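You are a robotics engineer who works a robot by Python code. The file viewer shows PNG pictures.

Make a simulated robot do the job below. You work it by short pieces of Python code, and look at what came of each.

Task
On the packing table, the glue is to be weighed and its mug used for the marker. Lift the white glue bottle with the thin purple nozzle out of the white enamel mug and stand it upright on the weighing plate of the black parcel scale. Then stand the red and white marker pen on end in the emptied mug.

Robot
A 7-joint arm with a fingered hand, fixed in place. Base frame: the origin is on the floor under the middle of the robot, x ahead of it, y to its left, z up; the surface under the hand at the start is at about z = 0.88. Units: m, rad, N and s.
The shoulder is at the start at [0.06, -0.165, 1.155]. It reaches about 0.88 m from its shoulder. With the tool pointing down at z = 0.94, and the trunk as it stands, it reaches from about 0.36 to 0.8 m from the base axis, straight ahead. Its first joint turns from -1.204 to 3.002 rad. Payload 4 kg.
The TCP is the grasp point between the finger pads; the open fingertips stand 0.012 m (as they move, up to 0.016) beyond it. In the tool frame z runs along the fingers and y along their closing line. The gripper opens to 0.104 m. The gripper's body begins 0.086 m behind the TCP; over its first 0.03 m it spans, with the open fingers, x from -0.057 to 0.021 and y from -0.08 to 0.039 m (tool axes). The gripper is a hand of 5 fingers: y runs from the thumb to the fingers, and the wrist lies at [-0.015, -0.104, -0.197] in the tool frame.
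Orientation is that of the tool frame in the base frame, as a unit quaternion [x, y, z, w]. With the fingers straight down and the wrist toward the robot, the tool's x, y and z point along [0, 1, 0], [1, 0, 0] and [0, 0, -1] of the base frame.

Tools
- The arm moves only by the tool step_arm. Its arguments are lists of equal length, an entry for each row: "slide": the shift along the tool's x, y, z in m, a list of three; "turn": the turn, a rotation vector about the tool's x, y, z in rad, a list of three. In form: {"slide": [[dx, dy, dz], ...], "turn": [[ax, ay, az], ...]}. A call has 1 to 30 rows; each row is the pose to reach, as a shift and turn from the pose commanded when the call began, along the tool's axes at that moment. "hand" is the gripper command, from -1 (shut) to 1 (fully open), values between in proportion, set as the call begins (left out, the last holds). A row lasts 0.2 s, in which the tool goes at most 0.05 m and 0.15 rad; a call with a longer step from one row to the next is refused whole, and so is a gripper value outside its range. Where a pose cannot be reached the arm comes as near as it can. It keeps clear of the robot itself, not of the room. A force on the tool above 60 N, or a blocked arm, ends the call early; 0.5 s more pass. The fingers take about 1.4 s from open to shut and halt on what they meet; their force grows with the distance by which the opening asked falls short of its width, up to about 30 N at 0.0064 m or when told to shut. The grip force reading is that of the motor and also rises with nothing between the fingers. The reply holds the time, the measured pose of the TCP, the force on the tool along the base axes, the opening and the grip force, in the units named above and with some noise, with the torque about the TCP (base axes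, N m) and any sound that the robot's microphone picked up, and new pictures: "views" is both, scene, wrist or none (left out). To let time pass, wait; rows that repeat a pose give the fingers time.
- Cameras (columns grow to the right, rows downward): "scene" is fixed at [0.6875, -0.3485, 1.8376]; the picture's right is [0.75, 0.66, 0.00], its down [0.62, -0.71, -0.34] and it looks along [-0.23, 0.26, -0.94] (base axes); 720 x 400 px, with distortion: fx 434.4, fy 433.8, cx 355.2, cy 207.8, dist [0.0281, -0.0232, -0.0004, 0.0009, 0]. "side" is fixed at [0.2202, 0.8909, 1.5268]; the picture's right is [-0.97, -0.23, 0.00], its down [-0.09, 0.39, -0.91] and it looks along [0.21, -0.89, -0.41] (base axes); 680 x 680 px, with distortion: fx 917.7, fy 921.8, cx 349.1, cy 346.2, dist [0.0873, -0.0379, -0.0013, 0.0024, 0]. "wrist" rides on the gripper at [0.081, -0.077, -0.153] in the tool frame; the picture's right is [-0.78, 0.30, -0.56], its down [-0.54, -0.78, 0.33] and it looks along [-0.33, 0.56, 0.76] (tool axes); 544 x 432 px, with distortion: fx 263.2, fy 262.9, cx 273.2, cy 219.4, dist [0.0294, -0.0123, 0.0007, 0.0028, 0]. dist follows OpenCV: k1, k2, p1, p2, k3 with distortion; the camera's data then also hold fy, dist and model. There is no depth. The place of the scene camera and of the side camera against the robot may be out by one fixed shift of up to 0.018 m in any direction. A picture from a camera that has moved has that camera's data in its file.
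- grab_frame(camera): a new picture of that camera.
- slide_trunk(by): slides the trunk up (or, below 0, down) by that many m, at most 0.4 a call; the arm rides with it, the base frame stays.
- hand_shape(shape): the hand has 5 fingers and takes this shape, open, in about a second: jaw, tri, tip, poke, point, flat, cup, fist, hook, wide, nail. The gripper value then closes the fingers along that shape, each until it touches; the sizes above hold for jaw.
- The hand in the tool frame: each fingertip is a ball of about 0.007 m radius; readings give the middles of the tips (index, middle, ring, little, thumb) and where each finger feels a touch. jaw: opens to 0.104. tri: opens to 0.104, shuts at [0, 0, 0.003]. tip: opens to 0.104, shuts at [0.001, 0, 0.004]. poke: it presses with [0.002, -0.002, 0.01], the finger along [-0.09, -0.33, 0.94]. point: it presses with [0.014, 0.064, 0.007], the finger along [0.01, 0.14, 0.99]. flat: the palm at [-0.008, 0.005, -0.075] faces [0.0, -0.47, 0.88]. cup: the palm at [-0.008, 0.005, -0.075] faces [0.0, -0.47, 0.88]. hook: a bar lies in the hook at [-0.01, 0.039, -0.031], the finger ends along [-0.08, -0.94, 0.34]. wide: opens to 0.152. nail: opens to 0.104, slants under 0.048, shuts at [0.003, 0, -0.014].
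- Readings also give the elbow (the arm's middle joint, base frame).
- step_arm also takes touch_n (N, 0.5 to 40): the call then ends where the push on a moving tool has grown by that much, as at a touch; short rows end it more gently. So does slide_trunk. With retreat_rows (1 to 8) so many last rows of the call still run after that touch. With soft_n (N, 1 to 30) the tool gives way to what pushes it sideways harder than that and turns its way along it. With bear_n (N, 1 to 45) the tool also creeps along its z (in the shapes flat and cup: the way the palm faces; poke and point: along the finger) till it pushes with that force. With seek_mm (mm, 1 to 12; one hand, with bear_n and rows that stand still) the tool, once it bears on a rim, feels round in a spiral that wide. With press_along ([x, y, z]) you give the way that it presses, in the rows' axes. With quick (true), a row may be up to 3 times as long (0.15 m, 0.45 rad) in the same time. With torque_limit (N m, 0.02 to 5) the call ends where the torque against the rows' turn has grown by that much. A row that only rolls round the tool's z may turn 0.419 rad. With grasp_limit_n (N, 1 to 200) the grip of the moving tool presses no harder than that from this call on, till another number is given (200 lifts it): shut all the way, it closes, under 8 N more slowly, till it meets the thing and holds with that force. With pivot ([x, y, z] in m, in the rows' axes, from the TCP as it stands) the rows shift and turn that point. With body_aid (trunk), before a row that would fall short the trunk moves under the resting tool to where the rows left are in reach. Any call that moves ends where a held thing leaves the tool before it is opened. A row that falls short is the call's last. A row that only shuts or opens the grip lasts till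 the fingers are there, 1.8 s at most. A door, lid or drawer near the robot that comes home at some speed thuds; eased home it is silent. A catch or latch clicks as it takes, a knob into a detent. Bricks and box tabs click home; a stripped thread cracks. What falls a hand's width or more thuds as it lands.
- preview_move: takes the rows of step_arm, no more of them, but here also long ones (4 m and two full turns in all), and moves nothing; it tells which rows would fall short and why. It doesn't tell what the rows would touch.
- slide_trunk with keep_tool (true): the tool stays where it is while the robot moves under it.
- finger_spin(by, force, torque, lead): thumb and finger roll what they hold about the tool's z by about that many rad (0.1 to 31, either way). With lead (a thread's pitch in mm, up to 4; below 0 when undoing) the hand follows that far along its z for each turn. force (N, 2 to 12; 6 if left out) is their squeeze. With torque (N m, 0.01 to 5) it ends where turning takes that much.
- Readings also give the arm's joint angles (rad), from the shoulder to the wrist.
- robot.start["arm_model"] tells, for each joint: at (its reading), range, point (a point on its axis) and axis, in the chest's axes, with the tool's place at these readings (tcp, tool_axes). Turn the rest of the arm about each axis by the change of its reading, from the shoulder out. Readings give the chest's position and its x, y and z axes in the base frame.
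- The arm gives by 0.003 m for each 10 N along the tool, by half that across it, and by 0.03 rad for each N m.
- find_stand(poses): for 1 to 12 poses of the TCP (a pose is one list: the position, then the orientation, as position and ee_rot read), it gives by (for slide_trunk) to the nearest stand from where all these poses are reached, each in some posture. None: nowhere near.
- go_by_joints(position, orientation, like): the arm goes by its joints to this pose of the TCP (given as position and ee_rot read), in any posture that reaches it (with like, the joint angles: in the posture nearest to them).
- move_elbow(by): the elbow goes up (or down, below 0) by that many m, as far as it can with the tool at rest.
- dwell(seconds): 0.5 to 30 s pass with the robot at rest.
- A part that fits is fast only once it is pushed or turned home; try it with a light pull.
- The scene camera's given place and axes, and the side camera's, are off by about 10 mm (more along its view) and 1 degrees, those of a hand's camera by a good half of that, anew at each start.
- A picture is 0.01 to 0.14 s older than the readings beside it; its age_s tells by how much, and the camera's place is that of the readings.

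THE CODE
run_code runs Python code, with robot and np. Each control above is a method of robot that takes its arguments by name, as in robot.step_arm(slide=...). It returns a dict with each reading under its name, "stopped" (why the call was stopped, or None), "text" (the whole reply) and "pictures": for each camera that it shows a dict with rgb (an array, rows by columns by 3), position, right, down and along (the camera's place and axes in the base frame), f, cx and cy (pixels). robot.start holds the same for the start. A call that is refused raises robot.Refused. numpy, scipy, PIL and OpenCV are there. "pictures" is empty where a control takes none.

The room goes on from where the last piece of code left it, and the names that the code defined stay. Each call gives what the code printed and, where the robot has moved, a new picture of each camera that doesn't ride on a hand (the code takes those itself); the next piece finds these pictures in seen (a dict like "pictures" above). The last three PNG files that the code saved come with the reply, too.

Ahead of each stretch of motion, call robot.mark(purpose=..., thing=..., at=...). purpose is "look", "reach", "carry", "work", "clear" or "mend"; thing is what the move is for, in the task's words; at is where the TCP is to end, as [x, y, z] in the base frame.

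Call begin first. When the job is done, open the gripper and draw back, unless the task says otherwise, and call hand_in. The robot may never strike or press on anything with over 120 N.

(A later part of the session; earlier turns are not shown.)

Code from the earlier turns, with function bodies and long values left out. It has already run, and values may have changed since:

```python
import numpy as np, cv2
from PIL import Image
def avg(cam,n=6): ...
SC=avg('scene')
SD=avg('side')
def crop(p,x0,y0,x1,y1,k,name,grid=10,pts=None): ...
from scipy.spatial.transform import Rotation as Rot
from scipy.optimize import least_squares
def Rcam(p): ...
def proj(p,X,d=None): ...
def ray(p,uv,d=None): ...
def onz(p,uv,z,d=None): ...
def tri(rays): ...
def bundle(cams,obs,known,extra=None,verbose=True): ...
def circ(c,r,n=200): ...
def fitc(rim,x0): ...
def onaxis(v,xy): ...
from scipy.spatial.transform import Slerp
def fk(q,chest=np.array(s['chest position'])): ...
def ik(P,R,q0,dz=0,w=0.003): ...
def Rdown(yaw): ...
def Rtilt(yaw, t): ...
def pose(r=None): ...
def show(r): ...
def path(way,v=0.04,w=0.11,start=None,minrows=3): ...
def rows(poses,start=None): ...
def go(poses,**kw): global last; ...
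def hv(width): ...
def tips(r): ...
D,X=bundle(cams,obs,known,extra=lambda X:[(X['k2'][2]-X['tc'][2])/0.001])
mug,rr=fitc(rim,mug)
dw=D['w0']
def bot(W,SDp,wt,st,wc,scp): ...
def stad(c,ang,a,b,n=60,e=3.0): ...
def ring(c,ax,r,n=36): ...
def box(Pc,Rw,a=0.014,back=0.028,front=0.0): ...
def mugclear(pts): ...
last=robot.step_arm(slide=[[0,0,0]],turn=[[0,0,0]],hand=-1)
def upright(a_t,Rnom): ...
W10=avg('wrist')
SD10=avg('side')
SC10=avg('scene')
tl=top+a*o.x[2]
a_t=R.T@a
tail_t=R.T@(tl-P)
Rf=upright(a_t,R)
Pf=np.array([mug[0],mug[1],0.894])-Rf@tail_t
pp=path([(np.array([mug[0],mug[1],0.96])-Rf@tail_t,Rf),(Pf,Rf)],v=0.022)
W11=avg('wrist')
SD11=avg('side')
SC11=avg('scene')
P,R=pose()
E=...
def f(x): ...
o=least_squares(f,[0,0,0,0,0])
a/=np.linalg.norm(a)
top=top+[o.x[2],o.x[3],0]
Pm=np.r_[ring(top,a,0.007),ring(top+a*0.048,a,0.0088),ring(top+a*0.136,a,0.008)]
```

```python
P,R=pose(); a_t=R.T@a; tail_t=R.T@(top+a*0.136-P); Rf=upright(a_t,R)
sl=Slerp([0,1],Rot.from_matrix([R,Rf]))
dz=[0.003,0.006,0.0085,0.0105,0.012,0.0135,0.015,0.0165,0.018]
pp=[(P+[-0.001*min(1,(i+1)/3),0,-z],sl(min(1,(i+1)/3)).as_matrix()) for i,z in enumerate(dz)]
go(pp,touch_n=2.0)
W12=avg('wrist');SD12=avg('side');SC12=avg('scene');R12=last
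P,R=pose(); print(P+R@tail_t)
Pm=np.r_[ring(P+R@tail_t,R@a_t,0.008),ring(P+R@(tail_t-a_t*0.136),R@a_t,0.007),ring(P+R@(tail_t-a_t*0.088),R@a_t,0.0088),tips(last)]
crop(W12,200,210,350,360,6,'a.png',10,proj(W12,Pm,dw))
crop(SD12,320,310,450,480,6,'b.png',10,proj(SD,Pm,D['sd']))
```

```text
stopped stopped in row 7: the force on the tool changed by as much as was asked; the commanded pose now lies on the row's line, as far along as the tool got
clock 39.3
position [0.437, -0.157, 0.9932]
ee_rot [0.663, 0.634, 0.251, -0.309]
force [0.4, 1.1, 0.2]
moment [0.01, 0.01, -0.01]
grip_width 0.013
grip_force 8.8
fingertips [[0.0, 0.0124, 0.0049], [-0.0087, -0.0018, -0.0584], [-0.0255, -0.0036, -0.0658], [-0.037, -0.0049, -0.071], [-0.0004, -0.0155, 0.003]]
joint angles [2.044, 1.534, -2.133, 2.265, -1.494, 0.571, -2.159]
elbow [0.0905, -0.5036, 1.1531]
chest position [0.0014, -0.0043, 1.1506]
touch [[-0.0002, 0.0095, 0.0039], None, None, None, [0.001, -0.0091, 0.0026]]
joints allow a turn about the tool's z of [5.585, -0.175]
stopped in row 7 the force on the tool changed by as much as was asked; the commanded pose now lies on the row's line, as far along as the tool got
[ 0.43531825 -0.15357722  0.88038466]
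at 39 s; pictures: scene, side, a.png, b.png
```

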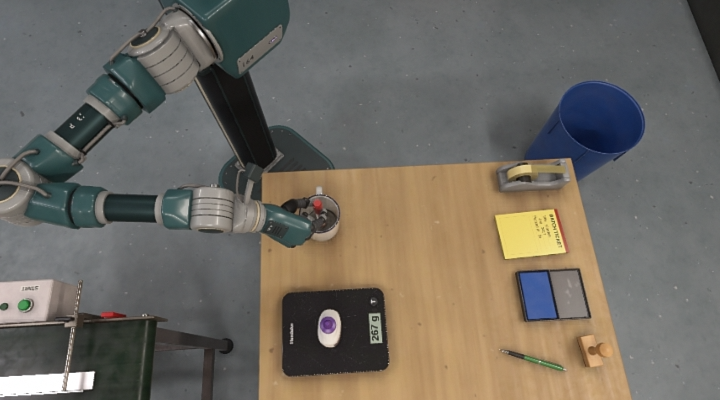

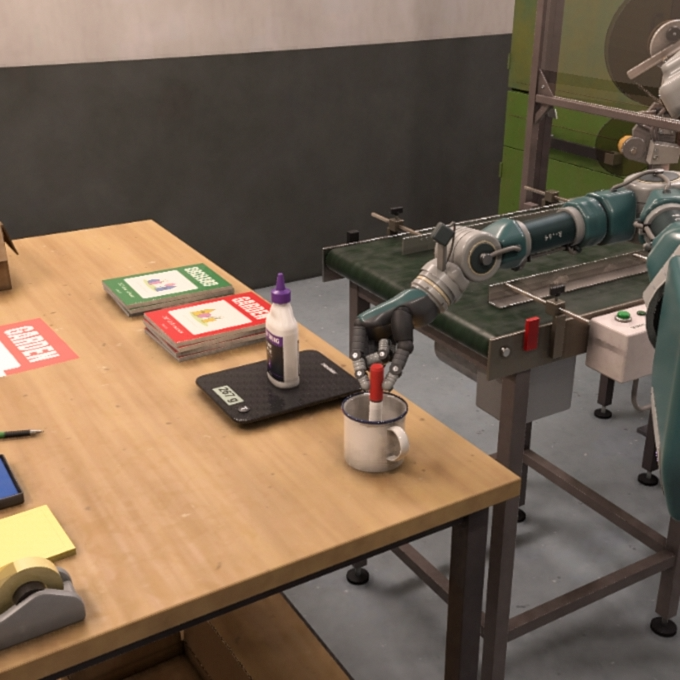

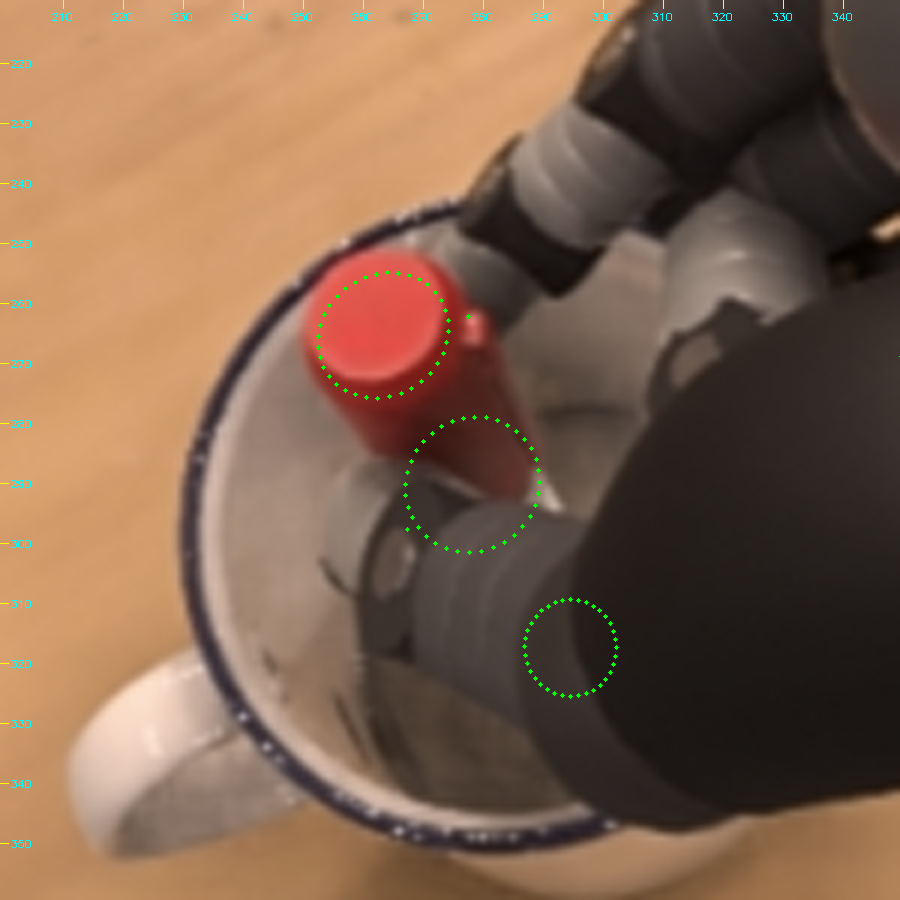

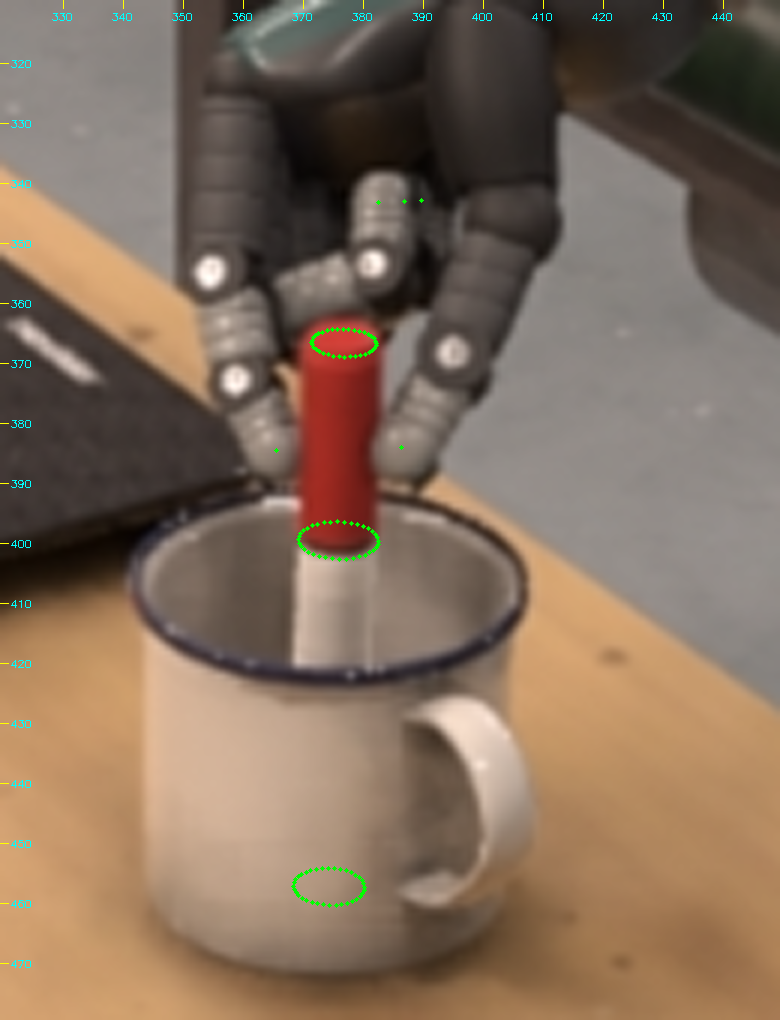

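```python
robot.mark(purpose='clear',thing='red and white marker pen',at=[0.42,-0.23,1.13])
last=robot.step_arm(slide=[[0,0,0]],turn=[[0,0,0]],hand=hv(0.06)); show(last)
W13=avg('wrist');SD13=avg('side');SC13=avg('scene');R13=last
crop(W13,180,180,380,380,5,'a.png',10)
crop(SD13,320,310,450,480,6,'b.png',10)
```

```text
stopped None
clock 41.2
position [0.4367, -0.1568, 0.993]
ee_rot [0.663, 0.634, 0.251, -0.309]
force [0.8, 0.5, -0.2]
moment [0.01, -0.03, 0.0]
grip_width 0.0632
grip_force 0.1
fingertips [[0.0001, 0.0374, 0.0055], [-0.0087, -0.0029, -0.047], [-0.025, -0.0069, -0.0551], [-0.0365, -0.0088, -0.0625], [0.0002, -0.0378, 0.0027]]
joint angles [2.044, 1.534, -2.133, 2.265, -1.496, 0.571, -2.159]
elbow [0.0905, -0.5036, 1.1531]
chest position [0.0015, -0.0043, 1.1507]
mean force [-0.24, 0.22, 0.04]
joints allow a turn about the tool's z of [5.585, -0.175]
at 41 s; pictures: scene, side, a.png, b.png
```

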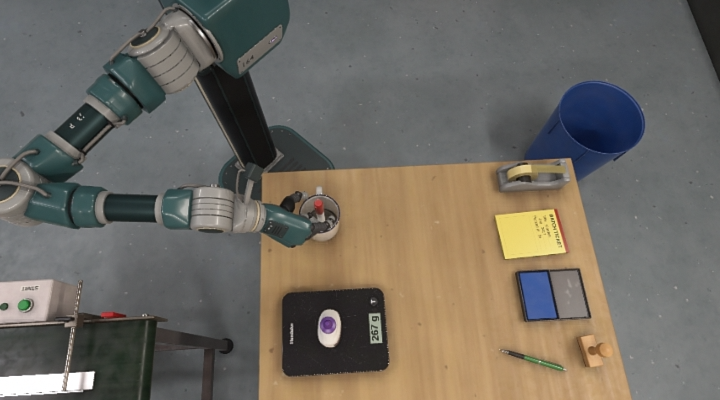

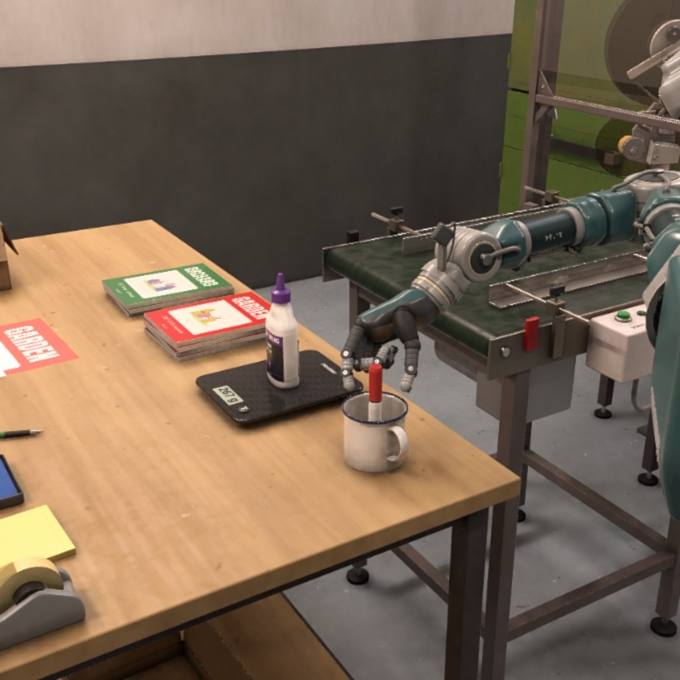

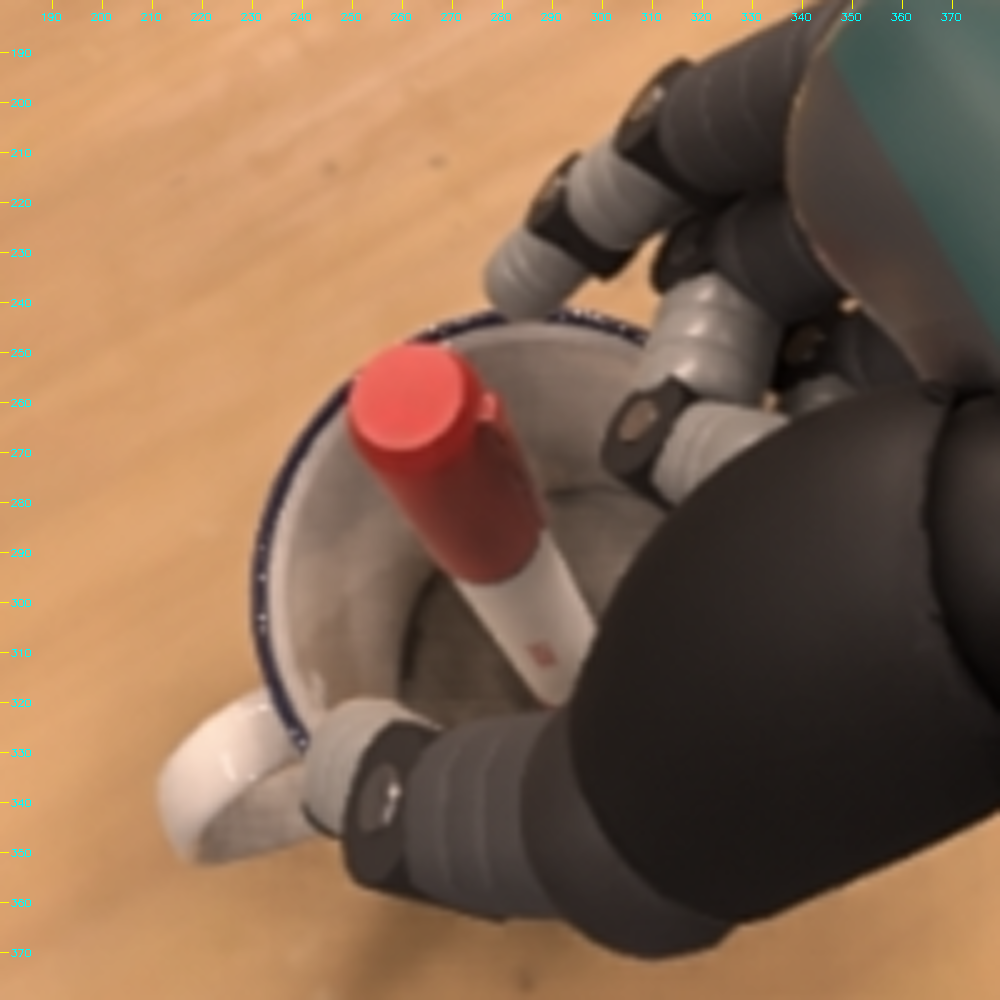

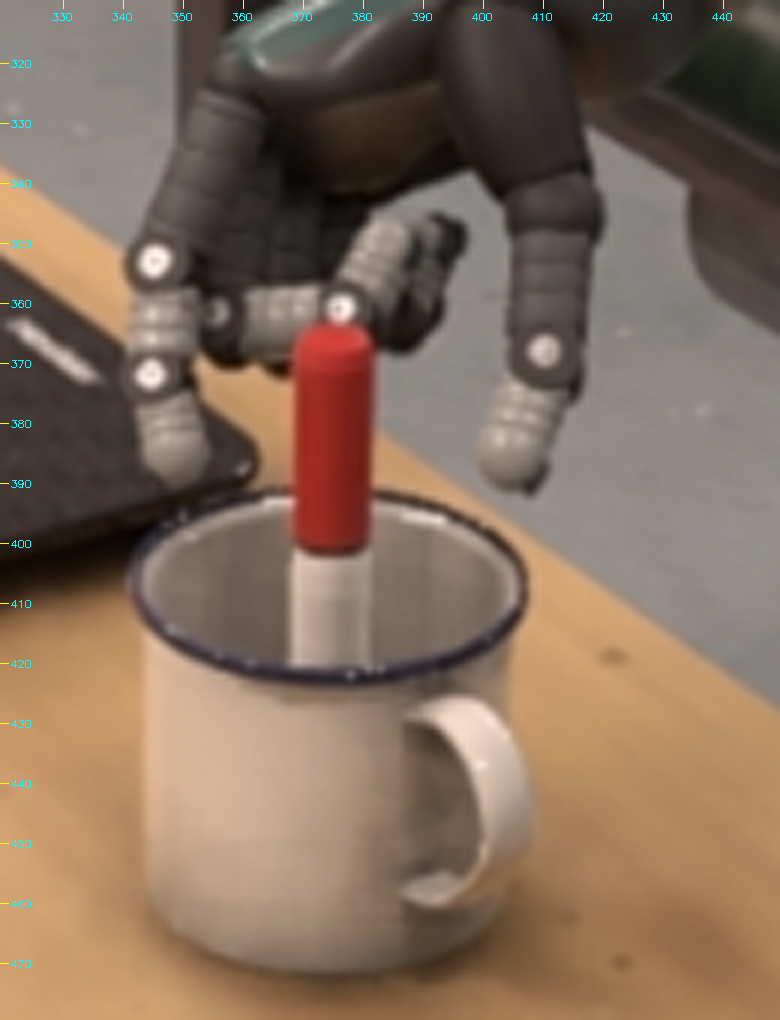

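```python
P,R=pose()
end=np.array([0.435,-0.215,1.16])
pp=path([(P+[0,-0.025,0.055],R),(end,R)],v=0.033)
pv=robot.preview_move(**rows(pp))['text']; print(pv)
robot.mark(purpose='clear',thing='red and white marker pen',at=end.tolist())
if 'every row' in pv: go(pp,hand=1)
SD14=avg('side');SC14=avg('scene')
crop(SD14,185,250,450,485,4,'b.png',0)
crop(SC14,260,160,420,390,4,'c.png',0)
dif=np.abs(SC14['rgb'].astype(int)-SC['rgb']).max(2).astype(np.uint8); Image.fromarray(dif).save('a.png')
```

```text
every row is in reach
fingertips at the last pose, as now bent (base frame): [[0.472, -0.212, 1.153], [0.435, -0.256, 1.186], [0.43, -0.273, 1.18], [0.429, -0.285, 1.177], [0.397, -0.213, 1.162]]
stopped None
clock 43.5
position [0.4363, -0.2166, 1.1616]
ee_rot [0.663, 0.634, 0.251, -0.309]
force [0.2, -0.1, 0.5]
moment [0.01, 0.0, 0.01]
grip_width 0.0913
grip_force 0.2
fingertips [[-0.0004, 0.0587, 0.0019], [-0.0087, -0.0029, -0.047], [-0.025, -0.0069, -0.0551], [-0.0365, -0.0088, -0.0625], [0.0002, -0.06, 0.0009]]
joint angles [2.238, 1.545, -1.765, 2.056, -1.098, 1.077, -2.267]
elbow [0.0868, -0.5052, 1.1669]
chest position [0.0015, -0.0045, 1.1507]
joints allow a turn about the tool's z of [2.618, -0.349]
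at 52 s; pictures: scene, side, b.png, c.png, a.png
```

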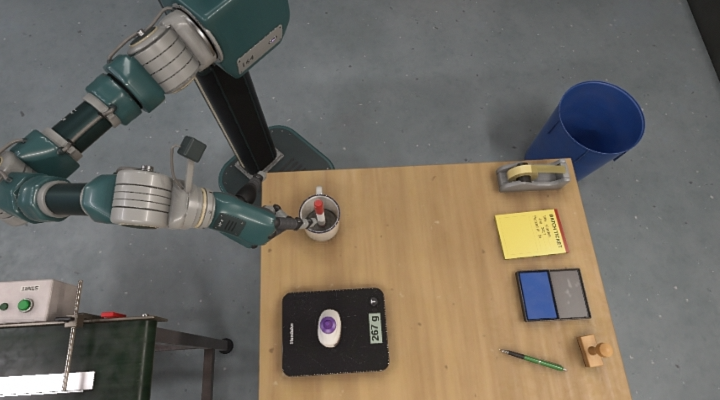

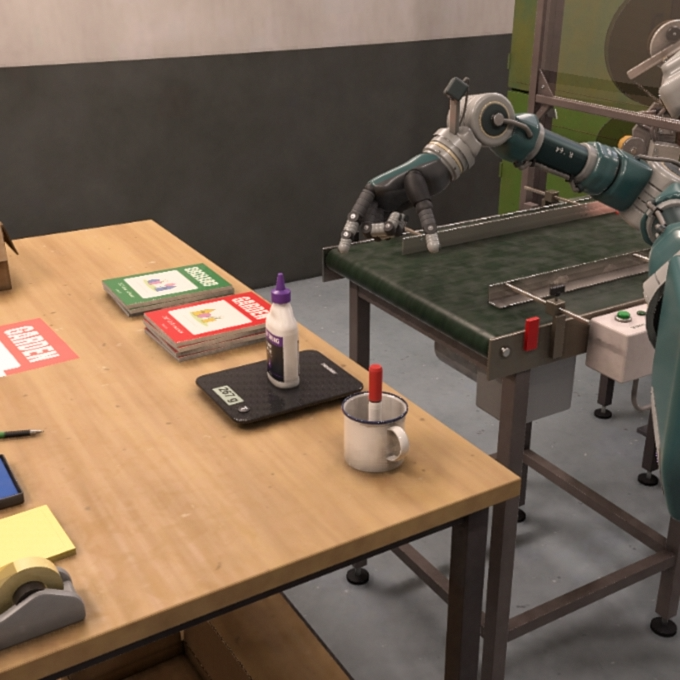

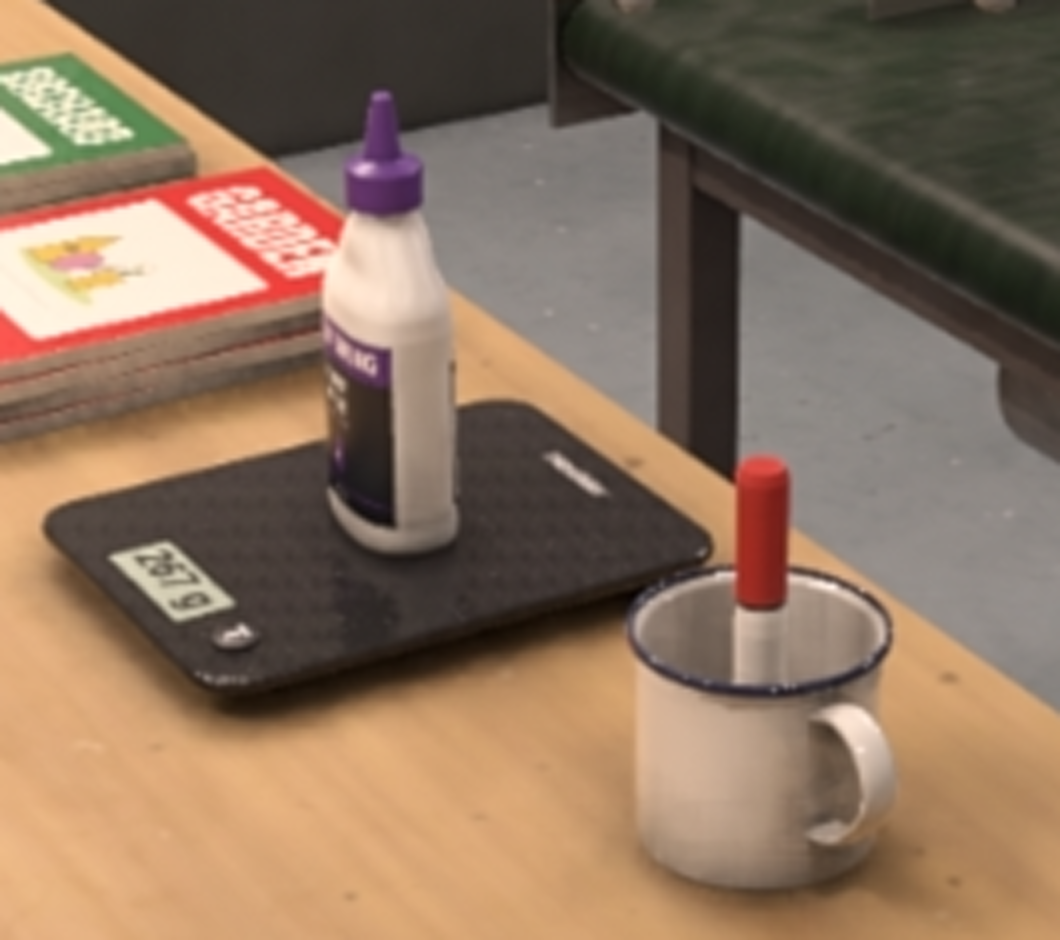

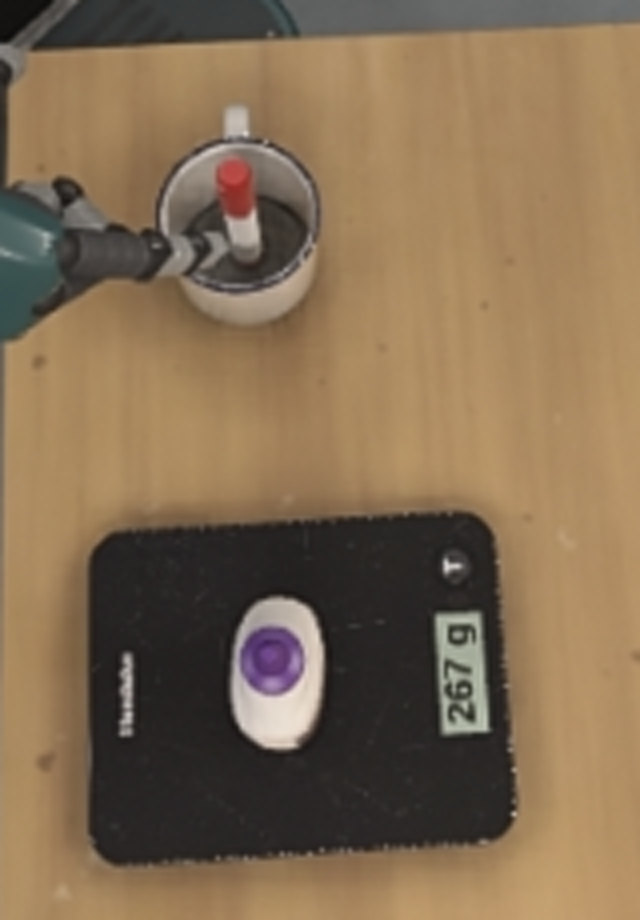

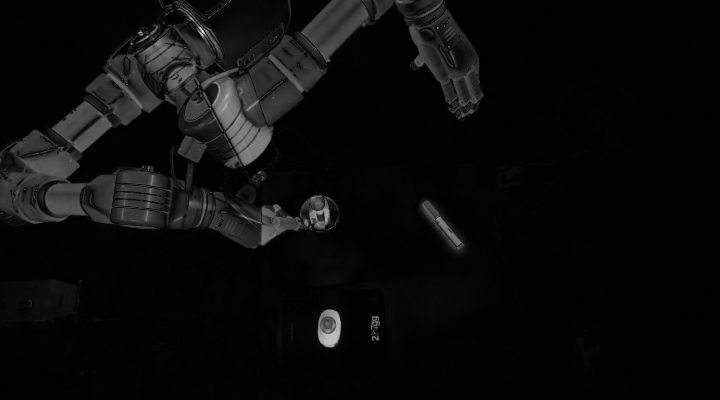

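```python
def redc(im,box):
    x0,y0,x1,y1=box; a=im[y0:y1,x0:x1].astype(float); w=np.clip(a[...,0]-2*a[...,1],0,None); ys,xs=np.mgrid[y0:y1,x0:x1]; return round((w*xs).sum()/w.sum(),2),round((w*ys).sum()/w.sum(),2)
print(redc(SD13['rgb'],(360,355,390,405)),redc(SC13['rgb'],(305,192,332,220)))
for i in range(5):
    a=robot.grab_frame(camera='side');b=robot.grab_frame(camera='scene')
    print(redc(a['pictures']['side']['rgb'],(360,355,390,405)),redc(b['pictures']['scene']['rgb'],(305,192,332,220)))
```

```text
(np.float64(374.67), np.float64(381.81)) (np.float64(318.35), np.float64(205.23))
(np.float64(374.67), np.float64(382.27)) (np.float64(318.42), np.float64(206.41))
(np.float64(374.65), np.float64(382.28)) (np.float64(318.44), np.float64(206.35))
(np.float64(374.65), np.float64(382.31)) (np.float64(318.41), np.float64(206.37))
(np.float64(374.64), np.float64(382.28)) (np.float64(318.44), np.float64(206.33))
(np.float64(374.65), np.float64(382.31)) (np.float64(318.42), np.float64(206.36))
at 61 s; pictures: none, as the robot has not moved
```

Request:
hand_in()

```text
Handed in.
```

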